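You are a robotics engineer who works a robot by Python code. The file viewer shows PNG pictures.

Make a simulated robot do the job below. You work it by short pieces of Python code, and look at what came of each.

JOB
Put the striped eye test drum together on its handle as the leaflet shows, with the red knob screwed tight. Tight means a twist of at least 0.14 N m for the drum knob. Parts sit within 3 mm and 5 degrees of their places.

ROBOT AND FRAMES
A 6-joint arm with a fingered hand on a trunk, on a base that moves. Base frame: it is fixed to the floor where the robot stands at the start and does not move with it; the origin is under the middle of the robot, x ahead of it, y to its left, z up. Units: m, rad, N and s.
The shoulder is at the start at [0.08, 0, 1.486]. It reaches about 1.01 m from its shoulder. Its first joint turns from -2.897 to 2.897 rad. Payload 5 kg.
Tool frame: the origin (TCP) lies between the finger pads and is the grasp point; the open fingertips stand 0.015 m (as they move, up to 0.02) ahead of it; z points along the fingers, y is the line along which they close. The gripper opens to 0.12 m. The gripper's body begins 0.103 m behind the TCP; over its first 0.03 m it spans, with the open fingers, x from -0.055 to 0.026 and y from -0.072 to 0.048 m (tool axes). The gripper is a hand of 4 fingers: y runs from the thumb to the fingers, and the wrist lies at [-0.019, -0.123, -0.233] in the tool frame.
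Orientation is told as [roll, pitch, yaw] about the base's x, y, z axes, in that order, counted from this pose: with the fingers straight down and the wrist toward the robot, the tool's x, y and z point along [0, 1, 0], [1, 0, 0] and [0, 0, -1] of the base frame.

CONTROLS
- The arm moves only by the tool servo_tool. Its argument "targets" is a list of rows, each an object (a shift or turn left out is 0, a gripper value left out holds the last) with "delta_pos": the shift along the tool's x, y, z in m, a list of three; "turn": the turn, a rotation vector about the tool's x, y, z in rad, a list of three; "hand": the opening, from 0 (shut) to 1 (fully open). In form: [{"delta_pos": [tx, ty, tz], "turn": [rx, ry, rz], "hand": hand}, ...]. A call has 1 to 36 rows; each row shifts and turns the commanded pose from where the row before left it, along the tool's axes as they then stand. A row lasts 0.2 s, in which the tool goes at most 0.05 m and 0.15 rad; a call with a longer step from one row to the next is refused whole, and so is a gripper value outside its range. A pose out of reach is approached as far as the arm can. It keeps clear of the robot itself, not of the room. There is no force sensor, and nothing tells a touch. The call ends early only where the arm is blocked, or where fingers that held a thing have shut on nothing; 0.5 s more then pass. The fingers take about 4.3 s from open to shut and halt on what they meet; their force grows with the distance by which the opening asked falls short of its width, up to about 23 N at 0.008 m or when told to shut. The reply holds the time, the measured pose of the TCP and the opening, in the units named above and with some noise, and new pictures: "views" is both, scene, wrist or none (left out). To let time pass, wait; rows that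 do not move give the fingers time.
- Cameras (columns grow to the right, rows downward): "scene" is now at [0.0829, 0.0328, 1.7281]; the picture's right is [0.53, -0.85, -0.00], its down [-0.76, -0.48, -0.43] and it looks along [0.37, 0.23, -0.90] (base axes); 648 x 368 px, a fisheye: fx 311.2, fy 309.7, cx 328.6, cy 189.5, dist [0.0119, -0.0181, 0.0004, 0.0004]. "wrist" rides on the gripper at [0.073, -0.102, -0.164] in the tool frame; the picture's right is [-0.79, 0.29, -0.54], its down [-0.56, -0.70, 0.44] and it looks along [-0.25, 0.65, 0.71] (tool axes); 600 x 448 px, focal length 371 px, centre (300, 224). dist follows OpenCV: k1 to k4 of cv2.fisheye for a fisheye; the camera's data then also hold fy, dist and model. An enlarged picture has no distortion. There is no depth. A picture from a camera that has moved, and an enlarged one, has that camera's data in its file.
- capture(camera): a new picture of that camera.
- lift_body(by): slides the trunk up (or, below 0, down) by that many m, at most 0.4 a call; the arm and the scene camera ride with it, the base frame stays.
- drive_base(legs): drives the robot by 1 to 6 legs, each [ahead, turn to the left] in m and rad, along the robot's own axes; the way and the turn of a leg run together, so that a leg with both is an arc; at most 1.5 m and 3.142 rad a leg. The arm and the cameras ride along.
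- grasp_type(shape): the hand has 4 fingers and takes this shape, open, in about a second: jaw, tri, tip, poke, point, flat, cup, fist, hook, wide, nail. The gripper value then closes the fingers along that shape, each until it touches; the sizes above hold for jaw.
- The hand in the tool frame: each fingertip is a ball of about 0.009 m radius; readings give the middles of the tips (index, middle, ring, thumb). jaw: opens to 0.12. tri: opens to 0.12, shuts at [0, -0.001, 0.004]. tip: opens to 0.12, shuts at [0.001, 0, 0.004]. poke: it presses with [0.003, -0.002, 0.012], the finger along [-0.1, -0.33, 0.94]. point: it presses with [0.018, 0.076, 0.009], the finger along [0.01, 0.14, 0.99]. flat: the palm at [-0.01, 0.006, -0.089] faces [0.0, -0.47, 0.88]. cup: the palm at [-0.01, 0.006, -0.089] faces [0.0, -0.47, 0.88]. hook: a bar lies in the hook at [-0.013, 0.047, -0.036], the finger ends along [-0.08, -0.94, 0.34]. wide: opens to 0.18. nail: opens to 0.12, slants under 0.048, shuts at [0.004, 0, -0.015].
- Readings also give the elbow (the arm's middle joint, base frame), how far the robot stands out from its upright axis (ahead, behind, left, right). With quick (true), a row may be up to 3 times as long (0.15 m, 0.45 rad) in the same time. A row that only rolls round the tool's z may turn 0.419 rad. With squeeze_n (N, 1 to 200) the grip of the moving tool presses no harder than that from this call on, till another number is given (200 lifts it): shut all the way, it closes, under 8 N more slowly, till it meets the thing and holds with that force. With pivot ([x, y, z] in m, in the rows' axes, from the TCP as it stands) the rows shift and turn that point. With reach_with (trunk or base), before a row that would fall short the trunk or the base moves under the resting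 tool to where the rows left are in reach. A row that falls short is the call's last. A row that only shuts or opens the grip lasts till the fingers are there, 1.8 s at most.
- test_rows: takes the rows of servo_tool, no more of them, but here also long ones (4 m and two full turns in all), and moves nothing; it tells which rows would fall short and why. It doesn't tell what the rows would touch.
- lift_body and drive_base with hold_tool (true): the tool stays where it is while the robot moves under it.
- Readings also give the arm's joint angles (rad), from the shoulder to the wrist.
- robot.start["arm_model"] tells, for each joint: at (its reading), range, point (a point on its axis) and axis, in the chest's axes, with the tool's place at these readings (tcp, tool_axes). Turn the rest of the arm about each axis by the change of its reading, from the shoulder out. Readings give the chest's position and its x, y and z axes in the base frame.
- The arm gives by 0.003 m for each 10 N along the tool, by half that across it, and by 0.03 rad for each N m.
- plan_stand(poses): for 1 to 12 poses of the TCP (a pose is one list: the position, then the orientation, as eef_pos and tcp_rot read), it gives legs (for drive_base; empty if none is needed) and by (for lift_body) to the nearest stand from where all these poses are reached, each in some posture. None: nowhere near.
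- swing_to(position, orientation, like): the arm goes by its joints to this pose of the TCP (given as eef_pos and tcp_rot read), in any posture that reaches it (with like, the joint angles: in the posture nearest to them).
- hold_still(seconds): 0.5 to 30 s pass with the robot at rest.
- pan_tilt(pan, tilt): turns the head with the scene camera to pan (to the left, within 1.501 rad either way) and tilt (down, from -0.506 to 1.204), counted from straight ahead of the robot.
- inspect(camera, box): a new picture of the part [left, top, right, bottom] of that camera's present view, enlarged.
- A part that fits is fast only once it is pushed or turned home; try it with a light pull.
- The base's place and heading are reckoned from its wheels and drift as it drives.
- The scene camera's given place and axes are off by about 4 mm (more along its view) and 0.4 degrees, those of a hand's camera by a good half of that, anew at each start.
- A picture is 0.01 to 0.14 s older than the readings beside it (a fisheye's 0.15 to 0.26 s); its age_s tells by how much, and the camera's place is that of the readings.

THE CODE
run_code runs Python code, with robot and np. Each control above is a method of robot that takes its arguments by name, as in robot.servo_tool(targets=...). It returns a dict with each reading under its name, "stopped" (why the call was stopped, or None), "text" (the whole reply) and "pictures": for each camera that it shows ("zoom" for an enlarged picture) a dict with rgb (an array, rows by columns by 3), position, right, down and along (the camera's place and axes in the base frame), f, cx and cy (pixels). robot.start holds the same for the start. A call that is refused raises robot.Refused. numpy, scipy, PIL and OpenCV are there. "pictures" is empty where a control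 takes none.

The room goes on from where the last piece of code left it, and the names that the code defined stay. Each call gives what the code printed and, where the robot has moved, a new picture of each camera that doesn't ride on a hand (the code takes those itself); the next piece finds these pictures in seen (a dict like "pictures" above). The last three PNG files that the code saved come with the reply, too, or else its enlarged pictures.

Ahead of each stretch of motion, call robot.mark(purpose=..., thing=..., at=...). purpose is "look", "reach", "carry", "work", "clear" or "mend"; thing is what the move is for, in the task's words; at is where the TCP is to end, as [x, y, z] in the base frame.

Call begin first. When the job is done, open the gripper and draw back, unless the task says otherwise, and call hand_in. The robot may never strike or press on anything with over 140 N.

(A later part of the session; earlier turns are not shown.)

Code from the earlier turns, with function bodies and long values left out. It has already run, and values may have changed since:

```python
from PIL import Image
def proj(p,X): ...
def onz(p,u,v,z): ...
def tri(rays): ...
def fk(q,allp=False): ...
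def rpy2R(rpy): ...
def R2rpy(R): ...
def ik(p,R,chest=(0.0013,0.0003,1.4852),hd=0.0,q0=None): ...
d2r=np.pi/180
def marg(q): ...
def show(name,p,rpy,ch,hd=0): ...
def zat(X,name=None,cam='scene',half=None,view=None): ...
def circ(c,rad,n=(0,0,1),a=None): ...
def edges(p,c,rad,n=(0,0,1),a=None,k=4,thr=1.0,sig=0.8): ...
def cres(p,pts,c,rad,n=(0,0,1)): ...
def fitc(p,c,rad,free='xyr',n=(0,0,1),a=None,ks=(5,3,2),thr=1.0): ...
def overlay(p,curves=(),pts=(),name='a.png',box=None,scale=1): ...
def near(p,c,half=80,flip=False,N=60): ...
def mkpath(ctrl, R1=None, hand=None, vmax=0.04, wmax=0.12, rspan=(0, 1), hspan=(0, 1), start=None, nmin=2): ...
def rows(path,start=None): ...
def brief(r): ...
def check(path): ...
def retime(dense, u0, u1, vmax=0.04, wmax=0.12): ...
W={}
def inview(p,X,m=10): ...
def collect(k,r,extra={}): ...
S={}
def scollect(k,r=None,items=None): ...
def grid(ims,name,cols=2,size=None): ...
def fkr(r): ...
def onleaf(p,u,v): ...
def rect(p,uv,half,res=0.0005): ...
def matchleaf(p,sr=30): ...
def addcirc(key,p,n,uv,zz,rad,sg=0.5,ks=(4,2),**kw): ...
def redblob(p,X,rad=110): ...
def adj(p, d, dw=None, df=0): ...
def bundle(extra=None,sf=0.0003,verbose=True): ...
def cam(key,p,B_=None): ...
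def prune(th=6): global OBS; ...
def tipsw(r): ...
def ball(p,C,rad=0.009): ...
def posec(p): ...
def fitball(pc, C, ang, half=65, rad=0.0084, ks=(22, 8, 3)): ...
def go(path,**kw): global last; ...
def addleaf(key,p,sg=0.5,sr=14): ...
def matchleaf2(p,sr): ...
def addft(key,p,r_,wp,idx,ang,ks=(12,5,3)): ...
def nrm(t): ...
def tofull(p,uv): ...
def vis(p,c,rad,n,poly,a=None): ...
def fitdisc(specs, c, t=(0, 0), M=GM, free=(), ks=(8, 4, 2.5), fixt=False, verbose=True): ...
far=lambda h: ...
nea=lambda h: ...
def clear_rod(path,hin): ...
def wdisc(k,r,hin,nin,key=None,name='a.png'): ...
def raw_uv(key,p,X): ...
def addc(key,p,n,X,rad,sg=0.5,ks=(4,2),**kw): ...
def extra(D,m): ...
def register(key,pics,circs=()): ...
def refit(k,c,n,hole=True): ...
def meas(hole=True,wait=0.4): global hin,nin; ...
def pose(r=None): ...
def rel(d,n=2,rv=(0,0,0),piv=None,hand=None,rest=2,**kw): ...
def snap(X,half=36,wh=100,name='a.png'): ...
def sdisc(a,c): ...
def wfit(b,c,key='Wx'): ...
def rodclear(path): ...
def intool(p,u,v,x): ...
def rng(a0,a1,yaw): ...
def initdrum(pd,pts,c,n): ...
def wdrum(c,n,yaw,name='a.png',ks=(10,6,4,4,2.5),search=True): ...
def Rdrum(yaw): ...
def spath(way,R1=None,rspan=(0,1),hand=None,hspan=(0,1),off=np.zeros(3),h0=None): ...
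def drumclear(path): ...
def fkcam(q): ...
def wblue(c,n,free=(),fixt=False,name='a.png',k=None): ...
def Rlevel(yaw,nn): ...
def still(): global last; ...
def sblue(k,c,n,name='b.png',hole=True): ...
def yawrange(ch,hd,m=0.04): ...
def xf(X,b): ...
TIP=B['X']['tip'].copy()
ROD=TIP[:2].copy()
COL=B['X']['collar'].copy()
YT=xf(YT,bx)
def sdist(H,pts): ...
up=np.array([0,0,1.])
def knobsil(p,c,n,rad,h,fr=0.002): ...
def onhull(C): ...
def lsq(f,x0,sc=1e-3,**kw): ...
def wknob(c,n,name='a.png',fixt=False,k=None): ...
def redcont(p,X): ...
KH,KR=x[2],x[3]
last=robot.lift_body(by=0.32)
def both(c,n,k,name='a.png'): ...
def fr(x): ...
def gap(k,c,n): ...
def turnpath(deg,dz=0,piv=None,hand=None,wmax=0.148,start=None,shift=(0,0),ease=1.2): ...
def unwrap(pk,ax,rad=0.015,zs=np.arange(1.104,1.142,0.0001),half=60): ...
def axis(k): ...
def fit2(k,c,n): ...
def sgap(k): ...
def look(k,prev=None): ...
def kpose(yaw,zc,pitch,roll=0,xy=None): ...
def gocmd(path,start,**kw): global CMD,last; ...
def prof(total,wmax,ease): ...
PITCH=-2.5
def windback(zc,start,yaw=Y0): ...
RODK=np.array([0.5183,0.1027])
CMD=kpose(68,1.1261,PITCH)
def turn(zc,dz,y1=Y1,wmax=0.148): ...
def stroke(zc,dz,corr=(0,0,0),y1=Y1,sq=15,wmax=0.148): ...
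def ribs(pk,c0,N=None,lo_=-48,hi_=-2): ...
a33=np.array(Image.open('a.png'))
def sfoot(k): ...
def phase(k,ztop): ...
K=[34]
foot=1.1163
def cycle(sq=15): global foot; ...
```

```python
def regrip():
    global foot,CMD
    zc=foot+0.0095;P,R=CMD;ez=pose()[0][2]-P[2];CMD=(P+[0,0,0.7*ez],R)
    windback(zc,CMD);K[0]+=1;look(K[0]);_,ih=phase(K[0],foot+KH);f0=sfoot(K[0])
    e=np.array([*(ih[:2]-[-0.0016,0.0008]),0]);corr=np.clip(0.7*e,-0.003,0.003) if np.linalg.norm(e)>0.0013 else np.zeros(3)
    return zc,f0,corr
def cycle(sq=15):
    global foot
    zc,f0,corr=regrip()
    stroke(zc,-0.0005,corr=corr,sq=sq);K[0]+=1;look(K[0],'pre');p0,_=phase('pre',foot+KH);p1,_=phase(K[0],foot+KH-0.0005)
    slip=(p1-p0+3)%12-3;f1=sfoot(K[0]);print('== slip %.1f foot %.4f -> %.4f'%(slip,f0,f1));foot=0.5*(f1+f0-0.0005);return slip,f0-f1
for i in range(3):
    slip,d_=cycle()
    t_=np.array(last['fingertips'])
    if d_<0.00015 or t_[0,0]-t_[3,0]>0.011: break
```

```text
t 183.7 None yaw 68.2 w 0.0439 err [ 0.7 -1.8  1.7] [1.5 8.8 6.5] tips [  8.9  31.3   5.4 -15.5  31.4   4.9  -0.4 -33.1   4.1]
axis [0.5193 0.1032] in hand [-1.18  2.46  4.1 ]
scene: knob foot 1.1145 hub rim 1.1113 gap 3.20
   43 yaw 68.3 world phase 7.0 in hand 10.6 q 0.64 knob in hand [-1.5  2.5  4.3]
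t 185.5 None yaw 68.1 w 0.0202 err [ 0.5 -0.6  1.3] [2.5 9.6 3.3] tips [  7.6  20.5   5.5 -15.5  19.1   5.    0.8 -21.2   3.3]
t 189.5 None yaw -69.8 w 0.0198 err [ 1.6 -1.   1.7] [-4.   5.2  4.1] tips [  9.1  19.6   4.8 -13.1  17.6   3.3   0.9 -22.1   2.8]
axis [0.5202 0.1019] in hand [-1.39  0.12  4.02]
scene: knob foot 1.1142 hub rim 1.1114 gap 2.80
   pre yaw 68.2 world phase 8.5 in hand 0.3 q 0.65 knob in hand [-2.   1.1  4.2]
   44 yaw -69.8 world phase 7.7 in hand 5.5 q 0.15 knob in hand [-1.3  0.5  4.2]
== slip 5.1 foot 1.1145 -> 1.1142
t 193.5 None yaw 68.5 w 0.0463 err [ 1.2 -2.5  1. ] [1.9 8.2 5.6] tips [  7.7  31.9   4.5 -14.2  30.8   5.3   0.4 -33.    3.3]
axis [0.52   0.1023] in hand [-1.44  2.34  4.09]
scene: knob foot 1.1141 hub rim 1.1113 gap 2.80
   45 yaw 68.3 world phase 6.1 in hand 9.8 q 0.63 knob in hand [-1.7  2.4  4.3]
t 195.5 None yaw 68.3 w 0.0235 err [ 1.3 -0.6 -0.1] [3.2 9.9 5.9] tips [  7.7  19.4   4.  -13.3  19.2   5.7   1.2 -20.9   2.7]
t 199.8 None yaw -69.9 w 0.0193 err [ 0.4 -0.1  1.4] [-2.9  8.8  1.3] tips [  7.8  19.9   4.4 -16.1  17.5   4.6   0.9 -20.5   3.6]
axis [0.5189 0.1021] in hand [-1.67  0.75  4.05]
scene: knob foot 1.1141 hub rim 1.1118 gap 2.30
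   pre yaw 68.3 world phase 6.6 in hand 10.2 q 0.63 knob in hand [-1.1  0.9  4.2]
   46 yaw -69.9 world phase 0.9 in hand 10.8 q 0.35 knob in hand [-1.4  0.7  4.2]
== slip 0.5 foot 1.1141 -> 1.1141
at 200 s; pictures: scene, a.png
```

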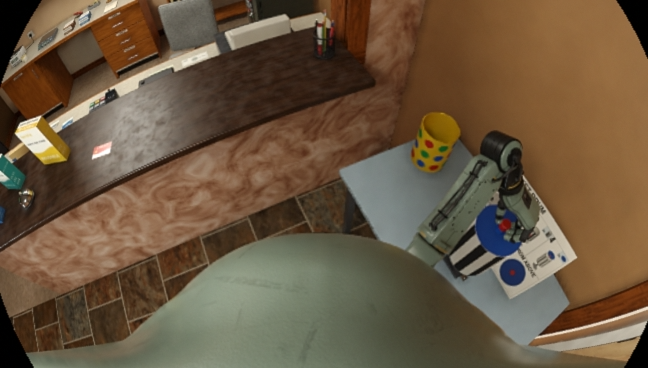

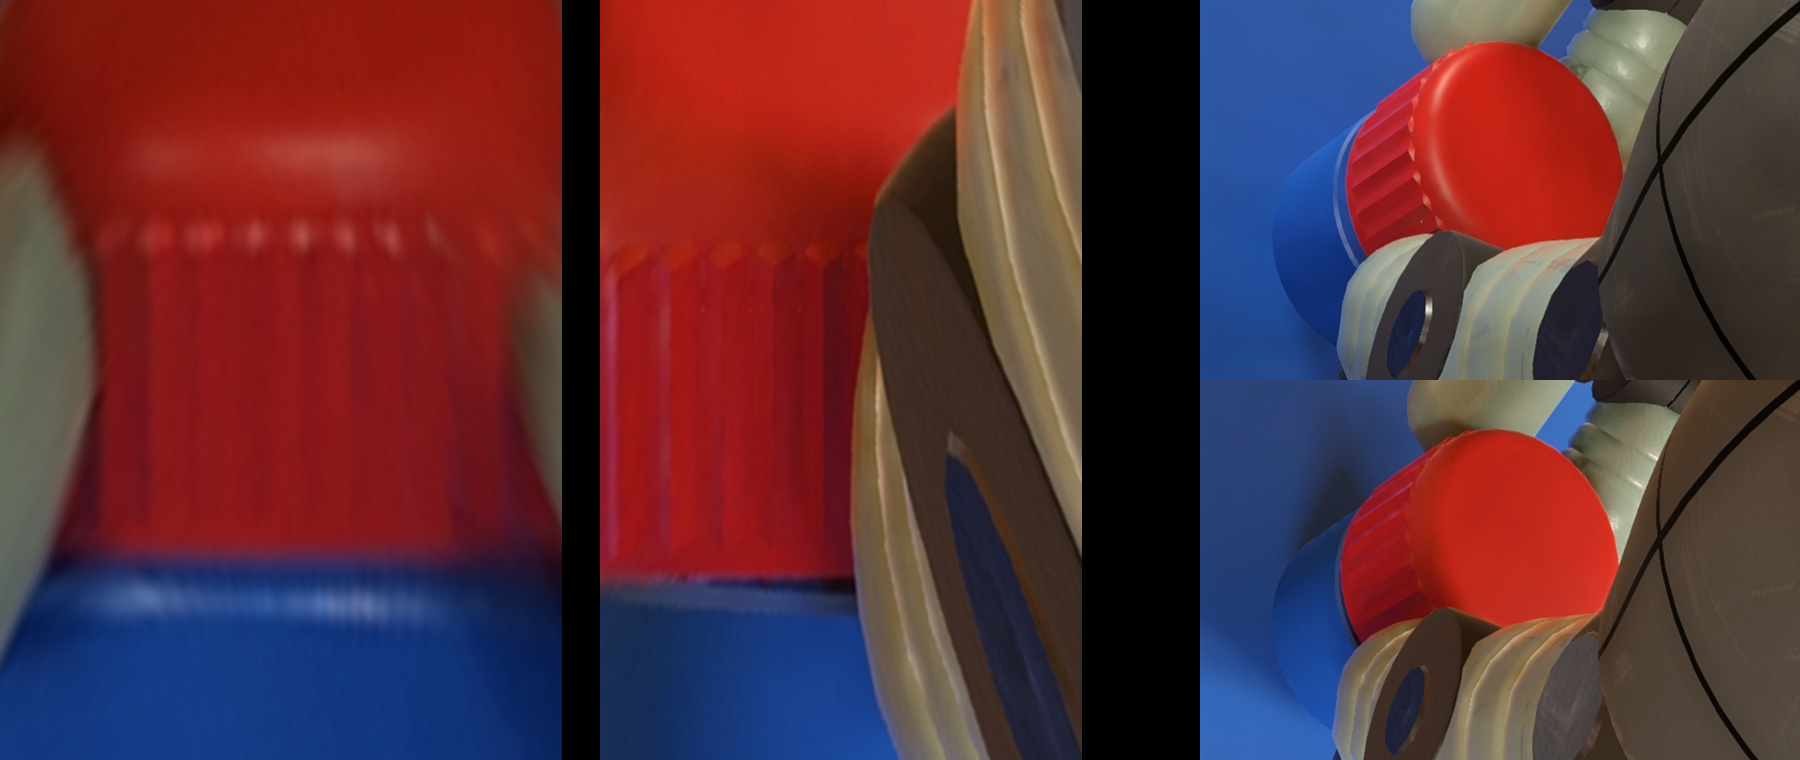

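```python
def sfoot(k):
    sk=cam('Sx',S[k]['knob']);c0=np.array([*ROD,1.0937]);ax=fitc(sk,c0,0.075,'xy',a=np.r_[np.linspace(45,85,40),np.linspace(-85,-45,40)]*d2r,ks=(4,2))[0]
    U=unwrap(sk,[0.519,0.1030],half=70);pr=U[:,110:171].astype(float).mean(1);zs=np.arange(1.104,1.142,0.0001)[::-1]
    d=pr[:,0]-pr[:,2];i=np.where((d[:-1]>0)&(d[1:]<=0))[0];return zs[i[-1]]
foot=1.1136
for i in range(2):
    slip,d_=cycle()
    t_=np.array(last['fingertips'])
    if i==0: Image.open('a.png').save('b.png')
    if t_[0,0]-t_[3,0]>0.0105: break
```

```text
t 203.8 None yaw 68.3 w 0.0447 err [ 0.5 -2.8  1.9] [0.5 7.1 5.4] tips [  7.6  32.4   5.3 -14.8  31.9   4.6   1.  -32.4   3.8]
axis [0.5198 0.1027] in hand [-1.68  3.16  4.12]
scene: knob foot 1.1136 hub rim 1.1113 gap 2.30
   47 yaw 68.3 world phase 11.1 in hand 2.8 q 0.64 knob in hand [-2.3  3.   4.3]
t 205.7 None yaw 68.2 w 0.0221 err [ 1.4 -2.8  1.5] [1.4 8.  2.4] tips [  7.7  20.9   5.1 -13.7  18.7   4.3  -0.1 -21.1   3.9]
t 209.7 None yaw -69.7 w 0.0204 err [ 1.5  1.7 -0. ] [-4.9  3.4  4.4] tips [  7.8  19.6   5.2 -14.2  17.6   4.4  -1.9 -20.1   3. ]
axis [0.5199 0.1039] in hand [-1.73  0.66  4.04]
scene: knob foot 1.1132 hub rim 1.1114 gap 1.80
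   pre yaw 68.1 world phase 11.9 in hand 3.8 q 0.65 knob in hand [-1.2  2.6  4.3]
   48 yaw -69.7 world phase 0.9 in hand 10.7 q 0.27 knob in hand [-1.2  0.7  4.2]
== slip 6.9 foot 1.1136 -> 1.1132
t 213.7 None yaw 68.3 w 0.0459 err [ 2.6 -1.   1.7] [1.4 6.6 4.7] tips [  6.7  30.7   4.5 -15.6  31.8   5.3  -0.9 -33.3   3.5]
axis [0.5197 0.103 ] in hand [-0.15  0.95  4.04]
scene: knob foot 1.1132 hub rim 1.1114 gap 1.80
   49 yaw 68.3 world phase 10.7 in hand 2.5 q 0.65 knob in hand [-0.6  0.8  4.2]
t 215.5 None yaw 68.3 w 0.0228 err [2.1 0.2 0.4] [1.2 9.  6.2] tips [  7.9  20.1   4.  -14.2  17.8   5.1   1.8 -22.2   3.1]
t 219.6 None yaw -69.2 w 0.0207 err [ 4.1 -0.1  2.2] [-4.3  4.3 16.2] tips [  7.7  16.8   4.4 -14.5  17.9   4.5   4.1 -21.1   3.3]
axis [0.5188 0.0989] in hand [-6.41  2.27  4.14]
scene: knob foot 1.1135 hub rim 1.1120 gap 1.50
   pre yaw 68.3 world phase 11.5 in hand 3.1 q 0.66 knob in hand [-0.2  0.3  4.2]
   50 yaw -69.1 world phase 5.6 in hand 2.7 q 0.61 knob in hand [-4.2  1.3  4.3]
== slip -0.5 foot 1.1132 -> 1.1135
at 220 s; pictures: scene, b.png, a.png
```

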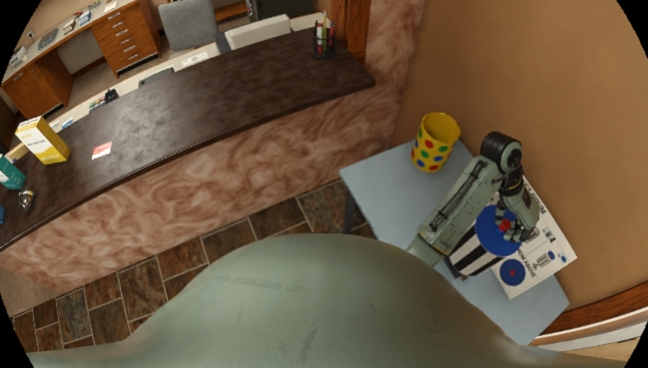

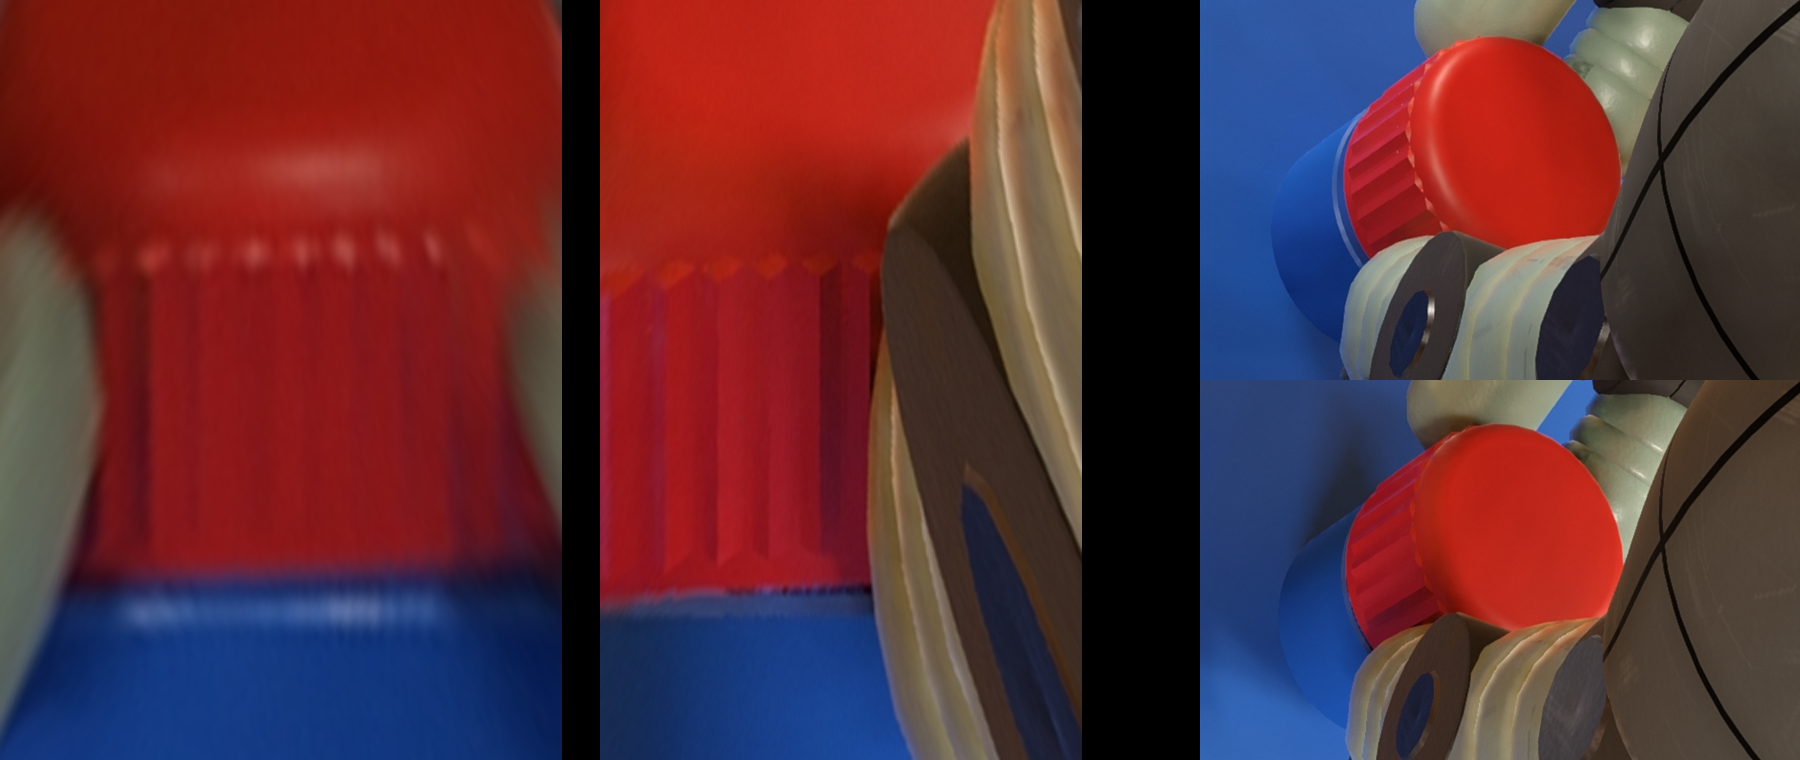

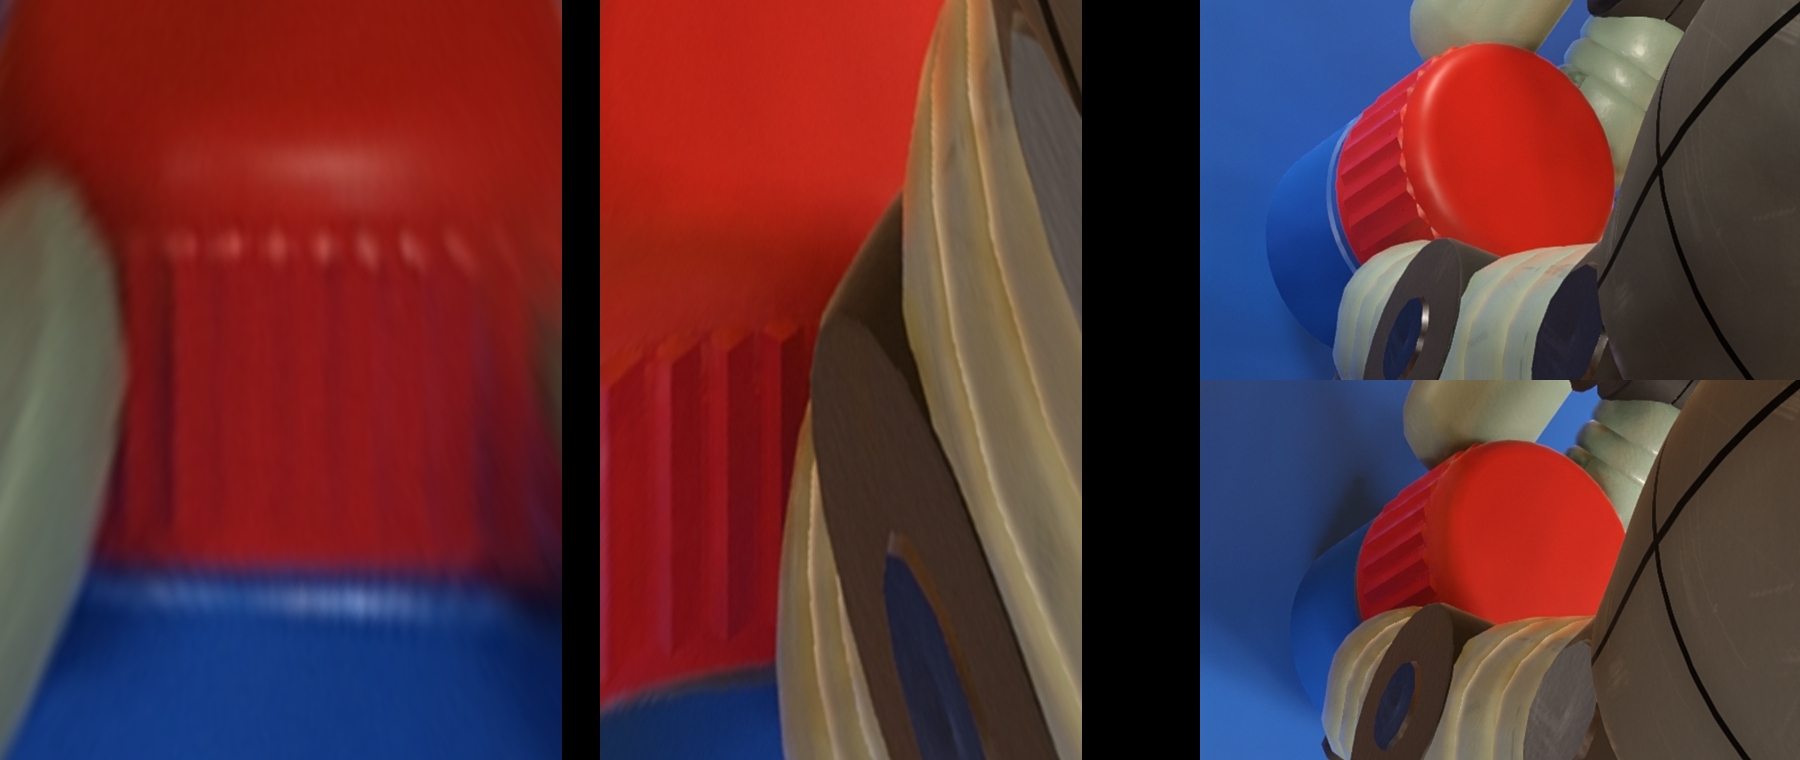

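```python
foot=1.1128
P,R=CMD;CMD=(P+[0.001,0,0],R)
zc,f0,corr=regrip();Image.open('a.png').save('b.png');print(corr)
P,R=CMD;start=(P-R@np.array(corr),R)
r=gocmd(([(*kpose(68,zc,PITCH),None)] if np.any(corr) else [])+[(*kpose(68,zc,PITCH),0.0)]*3,start,squeeze_n=200)
K[0]+=1;look(K[0],K[0]-1);phase(K[0],foot+KH);print(r['joint angles'])
```

```text
t 223.5 None yaw 68.3 w 0.046 err [-0.8 -1.2  0.5] [-2.8  4.8  6.4] tips [  8.1  30.9   5.1 -14.   30.8   3.8  -0.4 -32.3   3.3]
axis [0.5184 0.1035] in hand [-1.82  2.46  4.09]
scene: knob foot 1.1127 hub rim 1.1112 gap 1.50
   51 yaw 68.4 world phase 4.6 in hand 8.2 q 0.62 knob in hand [-2.1  2.5  4.3]
[-0.0004  0.0012  0.    ]
t 226.0 None yaw 68.3 w 0.0207 err [ 0.2 -0.2  0.8] [-3.3  6.   4.1] tips [  8.4  19.1   4.4 -13.3  18.1   3.8   0.2 -20.    2.8]
axis [0.519  0.1038] in hand [-1.69  1.52  4.05]
scene: knob foot 1.1129 hub rim 1.1114 gap 1.50
   52 yaw 68.2 world phase 5.2 in hand 9.0 q 0.63 knob in hand [-2.   1.6  4.3]
[1.255, 0.494, 0.0, 1.611, 0.74, -1.934, -1.157]
at 226 s; pictures: scene, b.png, a.png
```

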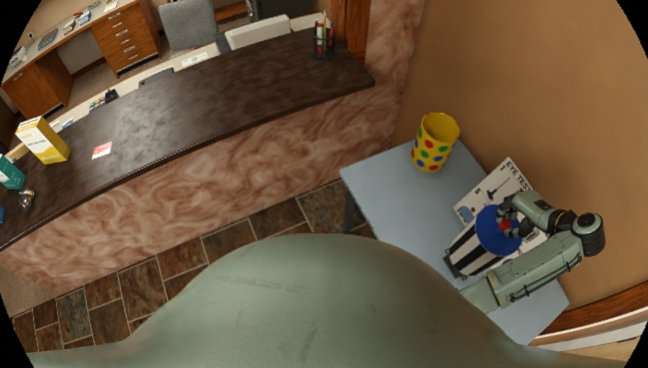

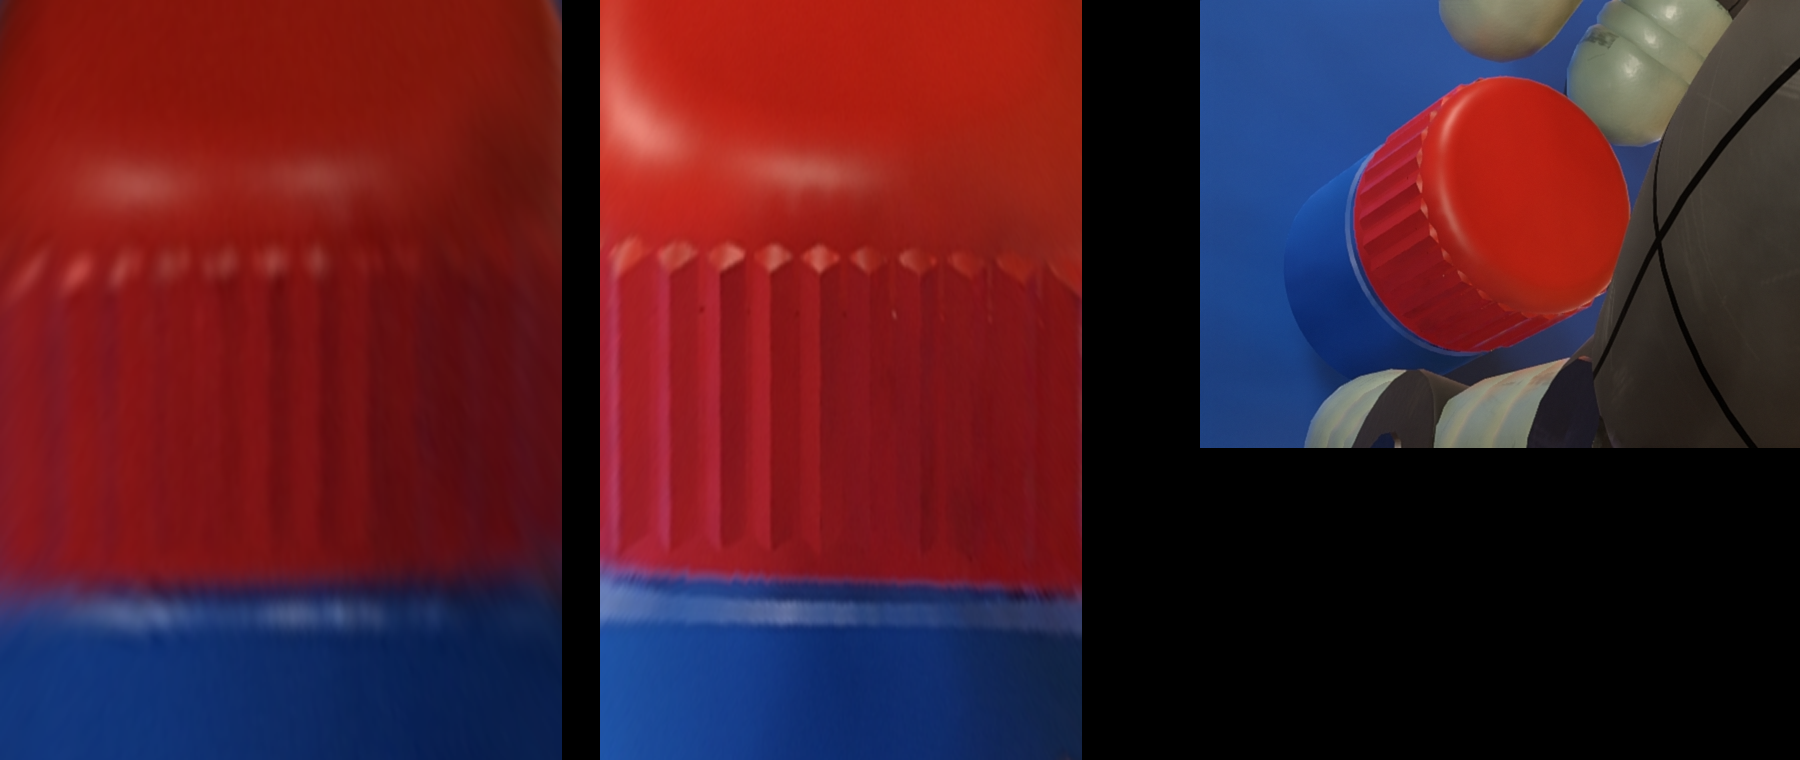

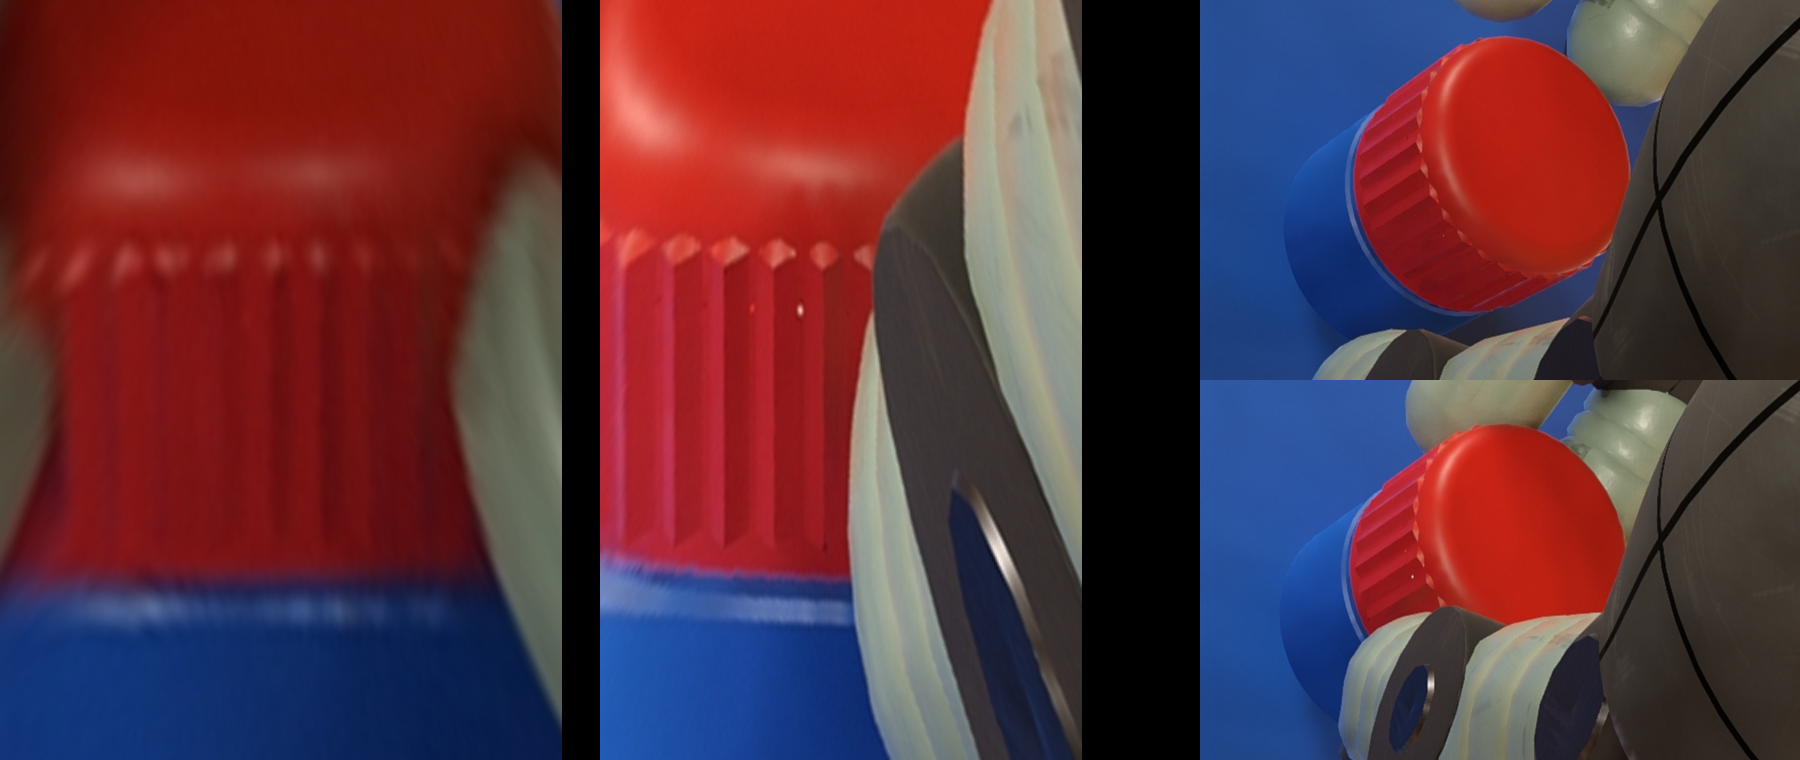

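```python
def twist(y1,wmax=0.11):
    y0=R2rpy(CMD[1])[2]/d2r
    pth=[(*kpose(y0+(y1-y0)*u,zc,PITCH),None) for u in prof((y1-y0)*d2r,wmax,1.2)]
    r=gocmd(pth+[pth[-1]],CMD);K[0]+=1;look(K[0],K[0]-1);phase(K[0],foot+KH);print(r['joint angles'],r['tcp_rot'])
twist(38)
```

```text
t 227.7 None yaw 38.7 w 0.0192 err [-1.6  1.1  0.3] [ 4.5  9.1 15.3] tips [  8.8  17.1   4.5 -15.2  19.7   5.4  -4.8 -19.9   1.8]
axis [0.5196 0.1022] in hand [-4.78  1.45  4.02]
scene: knob foot 1.1131 hub rim 1.1116 gap 1.50
   53 yaw 38.9 world phase 4.9 in hand 2.0 q 0.60 knob in hand [-5.   1.7  4.2]
[1.227, 0.344, 0.0, 1.855, 0.555, -1.735, -0.724] [0.01, -0.039, 0.676]
at 228 s; pictures: scene, a.png
```

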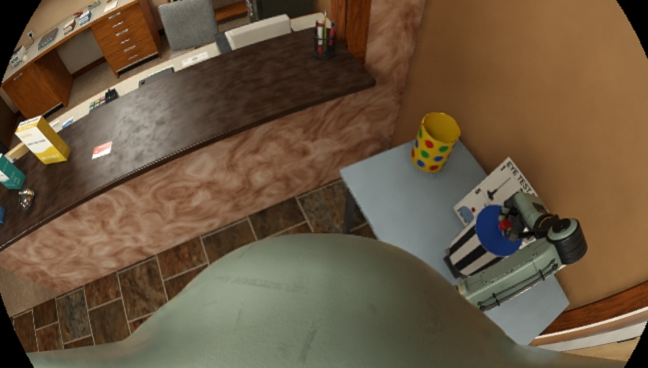

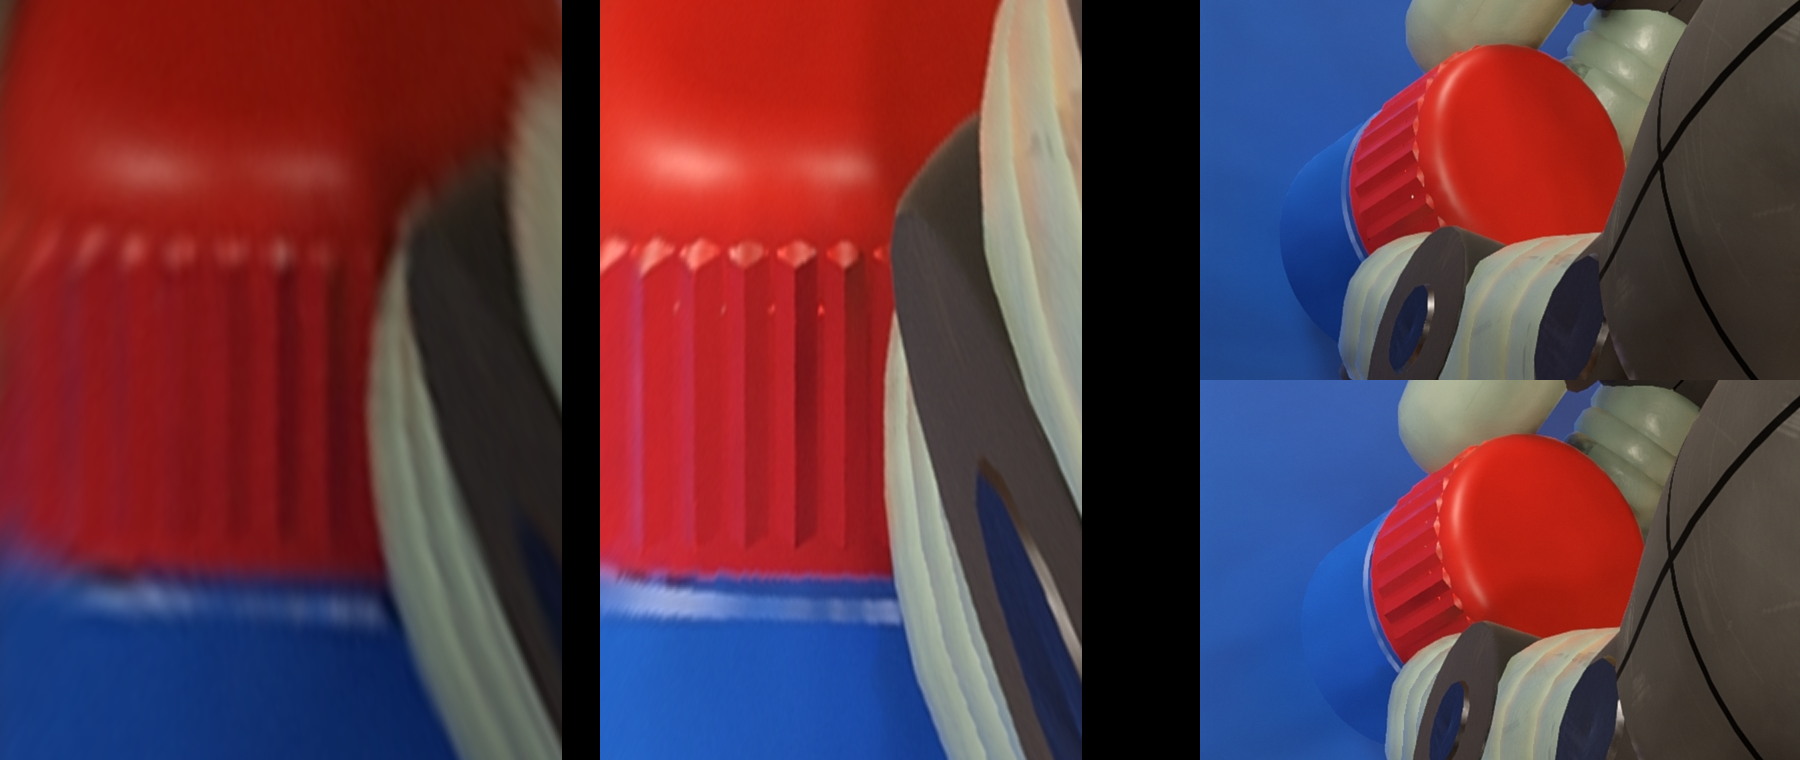

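```python
twist(30,wmax=0.08)
```

```text
t 228.8 None yaw 31.3 w 0.0196 err [-2.6  2.8 -0.5] [-0.5 12.2 21.9] tips [  8.   13.7   4.  -15.2  19.7   5.4   5.9 -17.2   2.1]
axis [0.5179 0.1014] in hand [-6.31  0.    3.97]
scene: knob foot 1.1419 hub rim 1.1040 gap 37.90
   54 yaw 31.2 world phase 1.1 in hand 5.9 q 0.38 knob in hand [-6.3  0.3  4.2]
[1.203, 0.312, 0.0, 1.906, 0.473, -1.693, -0.606] [0.007, -0.034, 0.547]
at 229 s; pictures: scene, a.png
```

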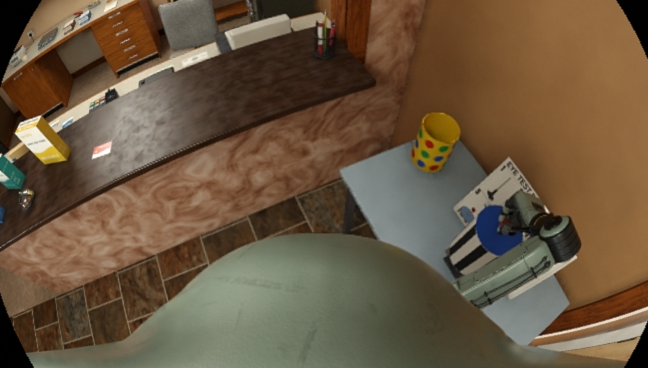

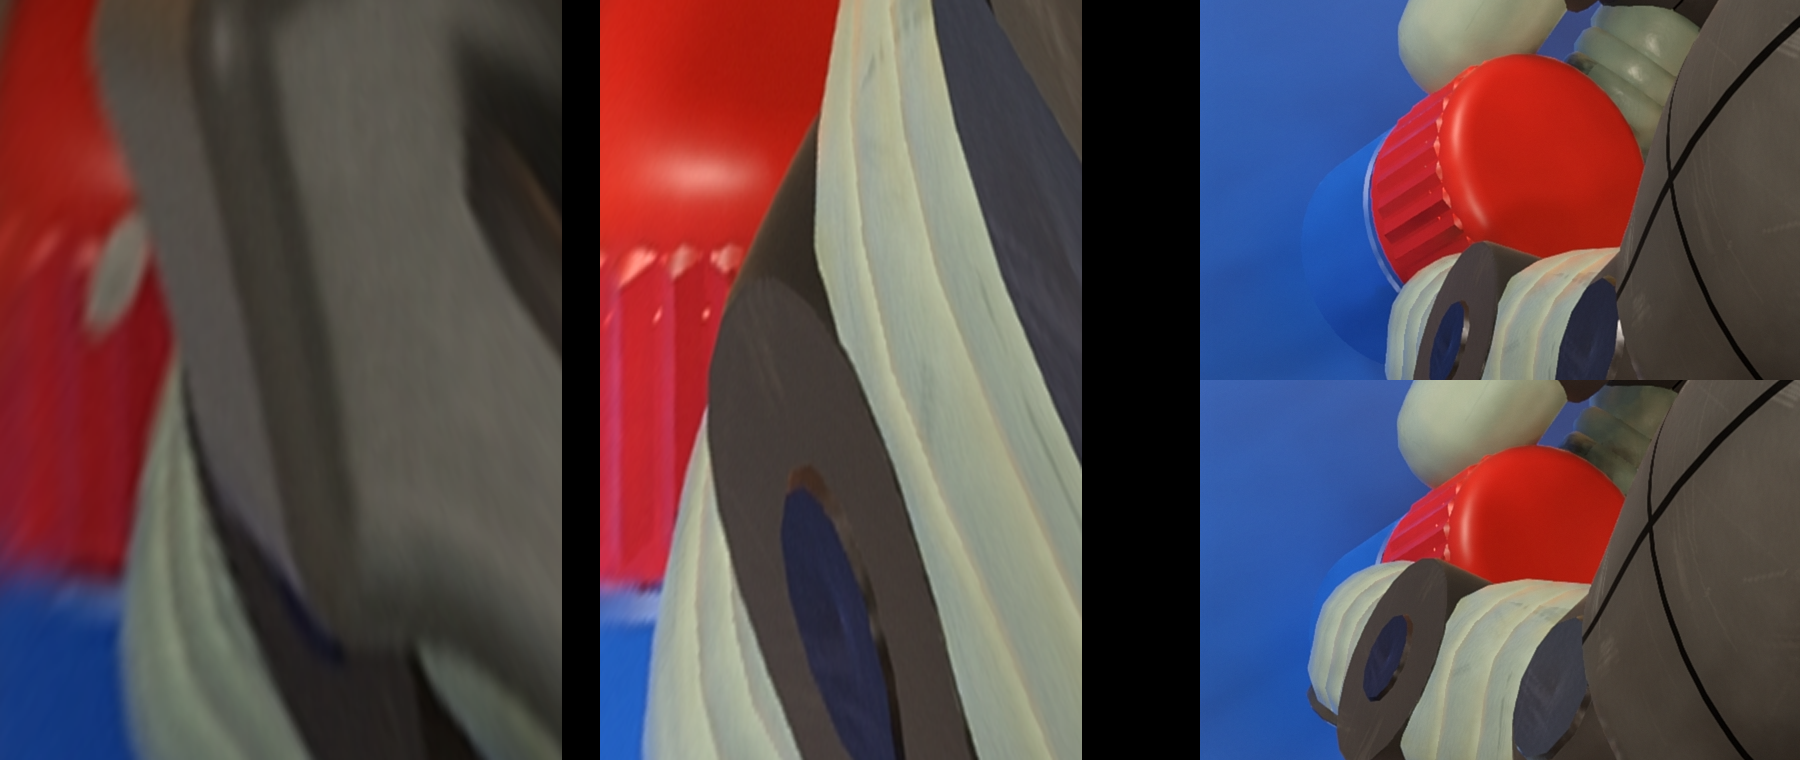

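```python
robot.mark(purpose="clear", thing="red knob", at=[0.52,-0.09,1.21])
r=gocmd([(*CMD,0.055/0.18)],CMD)
K[0]+=1;look(K[0],K[0]-1);phase(K[0],foot+KH);Image.open('a.png').save('b.png')
if r['gripper_width']>0.04:
    P,R=pose()
    dense=spath([P+[0,0,0.04],[0.52,0.07,1.198],[0.52,-0.01,1.21],[0.52,-0.09,1.21]],rpy2R(np.array([0,-2.5,15])*d2r),rspan=(0.2,1),hand=0.085/0.18,h0=0.055/0.18)
    pth=retime(dense,0,1,vmax=0.034);pth+=[pth[-1]]*2;check(pth);r=go(pth,views='wrist')
    scollect(99,items=dict(drum=([*ROD,0.99],50),knob=(TIP,27),leafR=([0.70,-0.04,0.9],44),leafL=([0.745,0.18,0.9],42),yel=([0.75,0.5,0.87],38),top=([*ROD,1.09],34)))
    grid([S[99]['drum']['rgb'],S[99]['knob']['rgb'],r['pictures']['wrist']['rgb'],S[99]['yel']['rgb']],'a.png')
```

```text
t 230.5 None yaw 30.4 w 0.0556 err [ 1.2 -0.8 -0.4] [-1.8  9.3  7.2] tips [  8.2  36.8   5.2 -13.9  35.9   5.2   0.9 -37.8   2.5]
axis [0.5189 0.1018] in hand [-1.49 -0.36  3.99]
scene: knob foot 1.1131 hub rim 1.1116 gap 1.50
   55 yaw 30.4 world phase 5.0 in hand 10.6 q 0.61 knob in hand [-1.1  0.   4.2]
rows 12 maxerr 0.0000 minmarg 0.14 maxdq 0.07 q end [ 1.53  0.53  0.    1.84  0.51 -1.83 -0.57]
t 233.0 stop None pos [0.5195, -0.0899, 1.21] rpy [-0.06 -2.69 15.18] w 0.0811 
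  q [1.532, 0.525, 0.0, 1.838, 0.517, -1.82, -0.572] chest [-0.0741, 0.0673, 1.5536] [0.5794, 0.815, -0.0002] 
  tips [[0.008, 0.0513, 0.0054], [-0.0153, 0.0518, 0.004], [-0.036, 0.052, -0.0004], [-0.0006, -0.0513, 0.0029]]
  by cam [ 0.5186 -0.089   1.2102] err mm [-1.4  1.   0.2] mrad [ 1.6 -6.7  2.3]
at 233 s; pictures: scene, b.png, a.png
```

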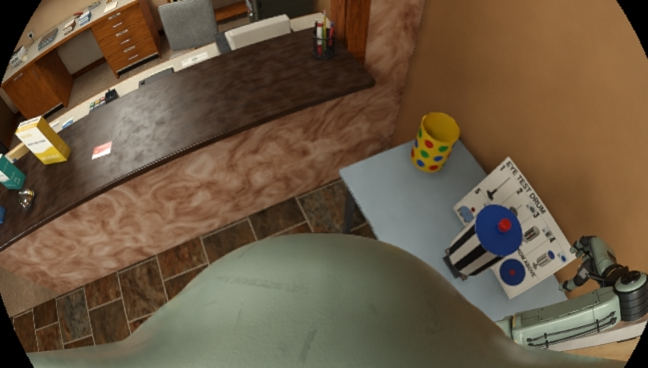

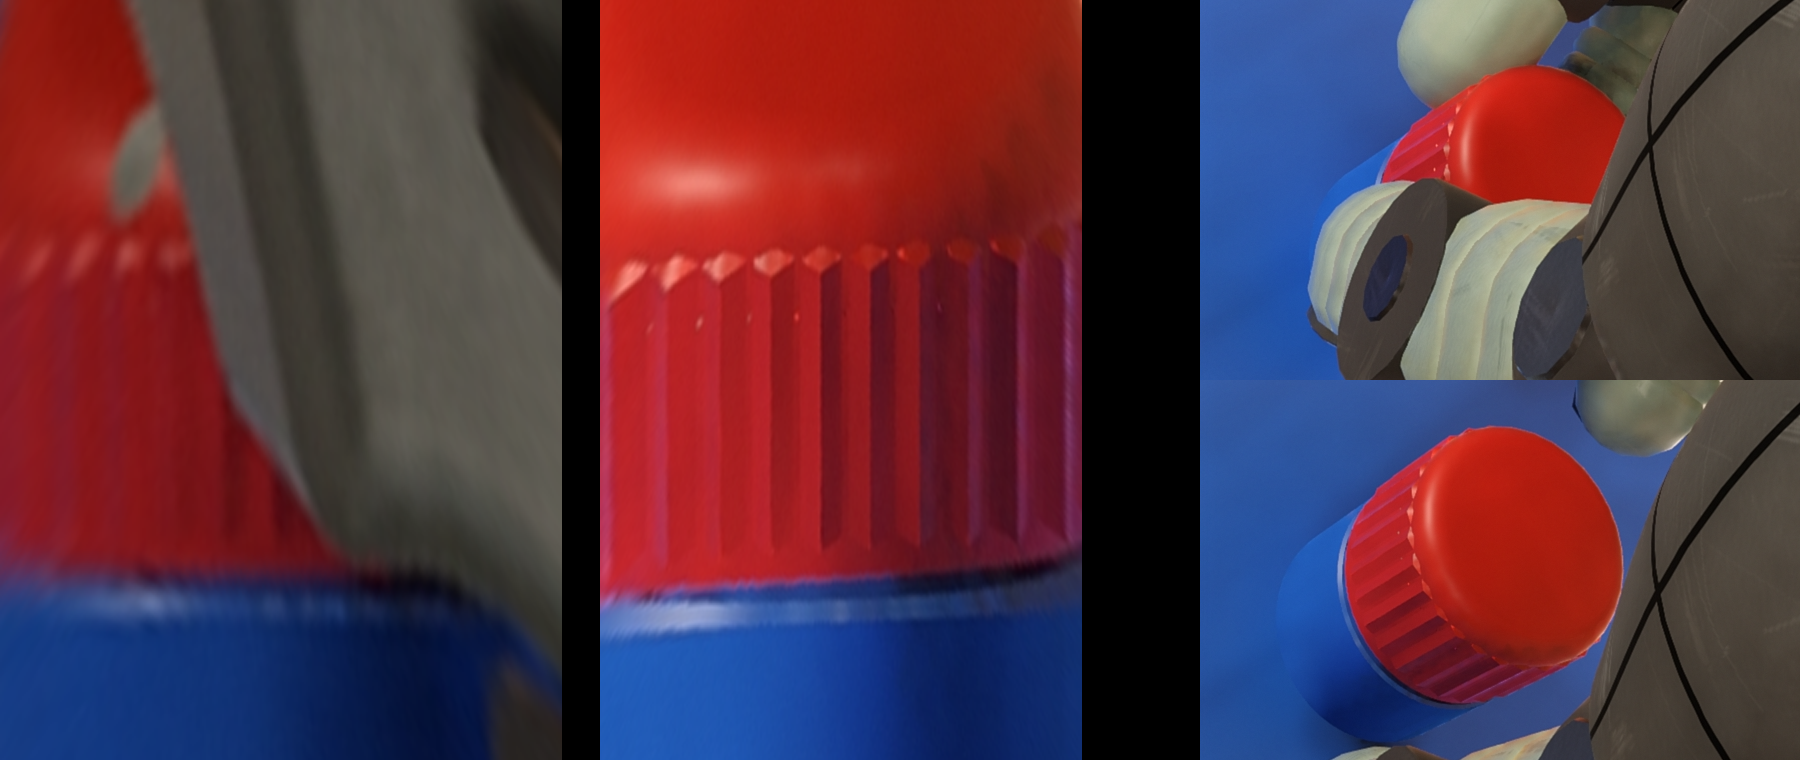

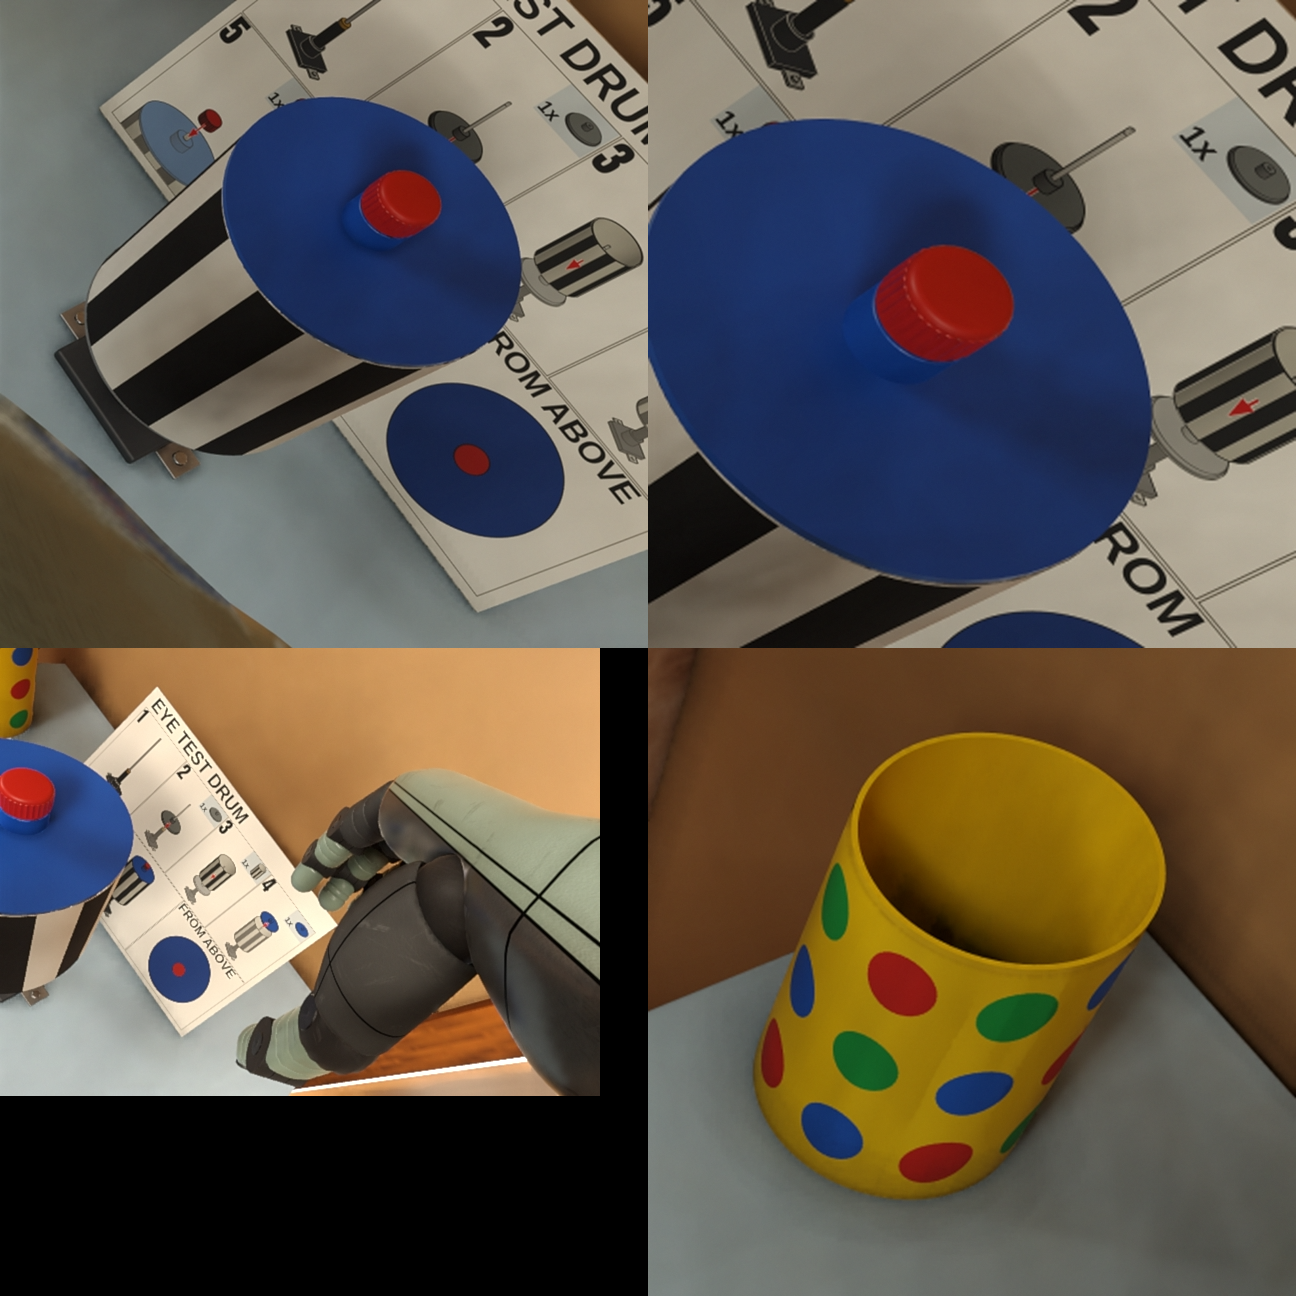

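```python
register('S99',[S[99]['leafR'],S[99]['leafL'],S[99]['drum']])
sd=cam('S99',S[99]['drum']);st=cam('S99',S[99]['top'])
print('rod',ROD)
print('grey disc',fitc(sd,np.array([*ROD,0.8863]),0.075,'xy',a=near(sd,COL,70),ks=(3,2))[0])
print('blue disc',fitc(st,np.array([*ROD,1.0943]),0.075,'xy',a=near(st,COL,85,True),ks=(4,2))[0])
print('yellow',fitc(cam('S99',S[99]['yel']),YT,0.075,'xy',ks=(4,2))[0],YT)
sk=cam('S99',S[99]['knob']);C=onhull(redcont(sk,TIP));x,s=lsq(lambda x:sdist(knobsil(sk,np.array([x[0],x[1],1.1123+KH]),up,KR,KH),C),ROD);print('knob',x)
a=robot.inspect(camera='wrist',box=[0,100,110,200])['pictures']['zoom'];b=robot.inspect(camera='wrist',box=[0,160,200,370])['pictures']['zoom'];grid([a['rgb'],b['rgb']],'a.png')
```

```text
S99 20 dv [-0.14 -0.01  0.12  0.39  0.2  -0.5 ] res 0.56
rod [0.5191 0.1035]
grey disc [0.5199 0.1024 0.8863]
blue disc [0.5181 0.1036 1.0943]
yellow [0.7539 0.5049 0.9608] [0.7541 0.5042 0.9608]
knob [0.5192 0.1037]
at 233 s; pictures: a.png
```

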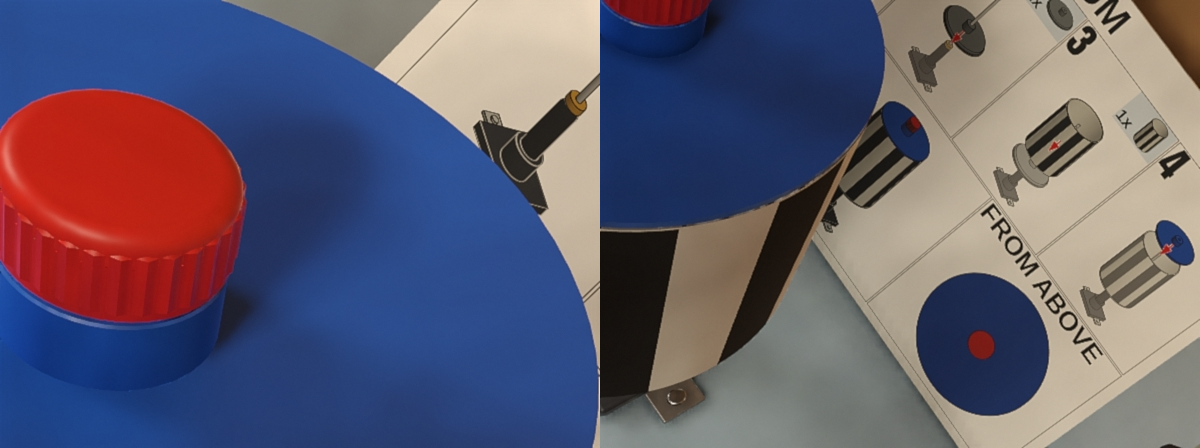

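Request:
hand_in()

```text
Handed in.
```

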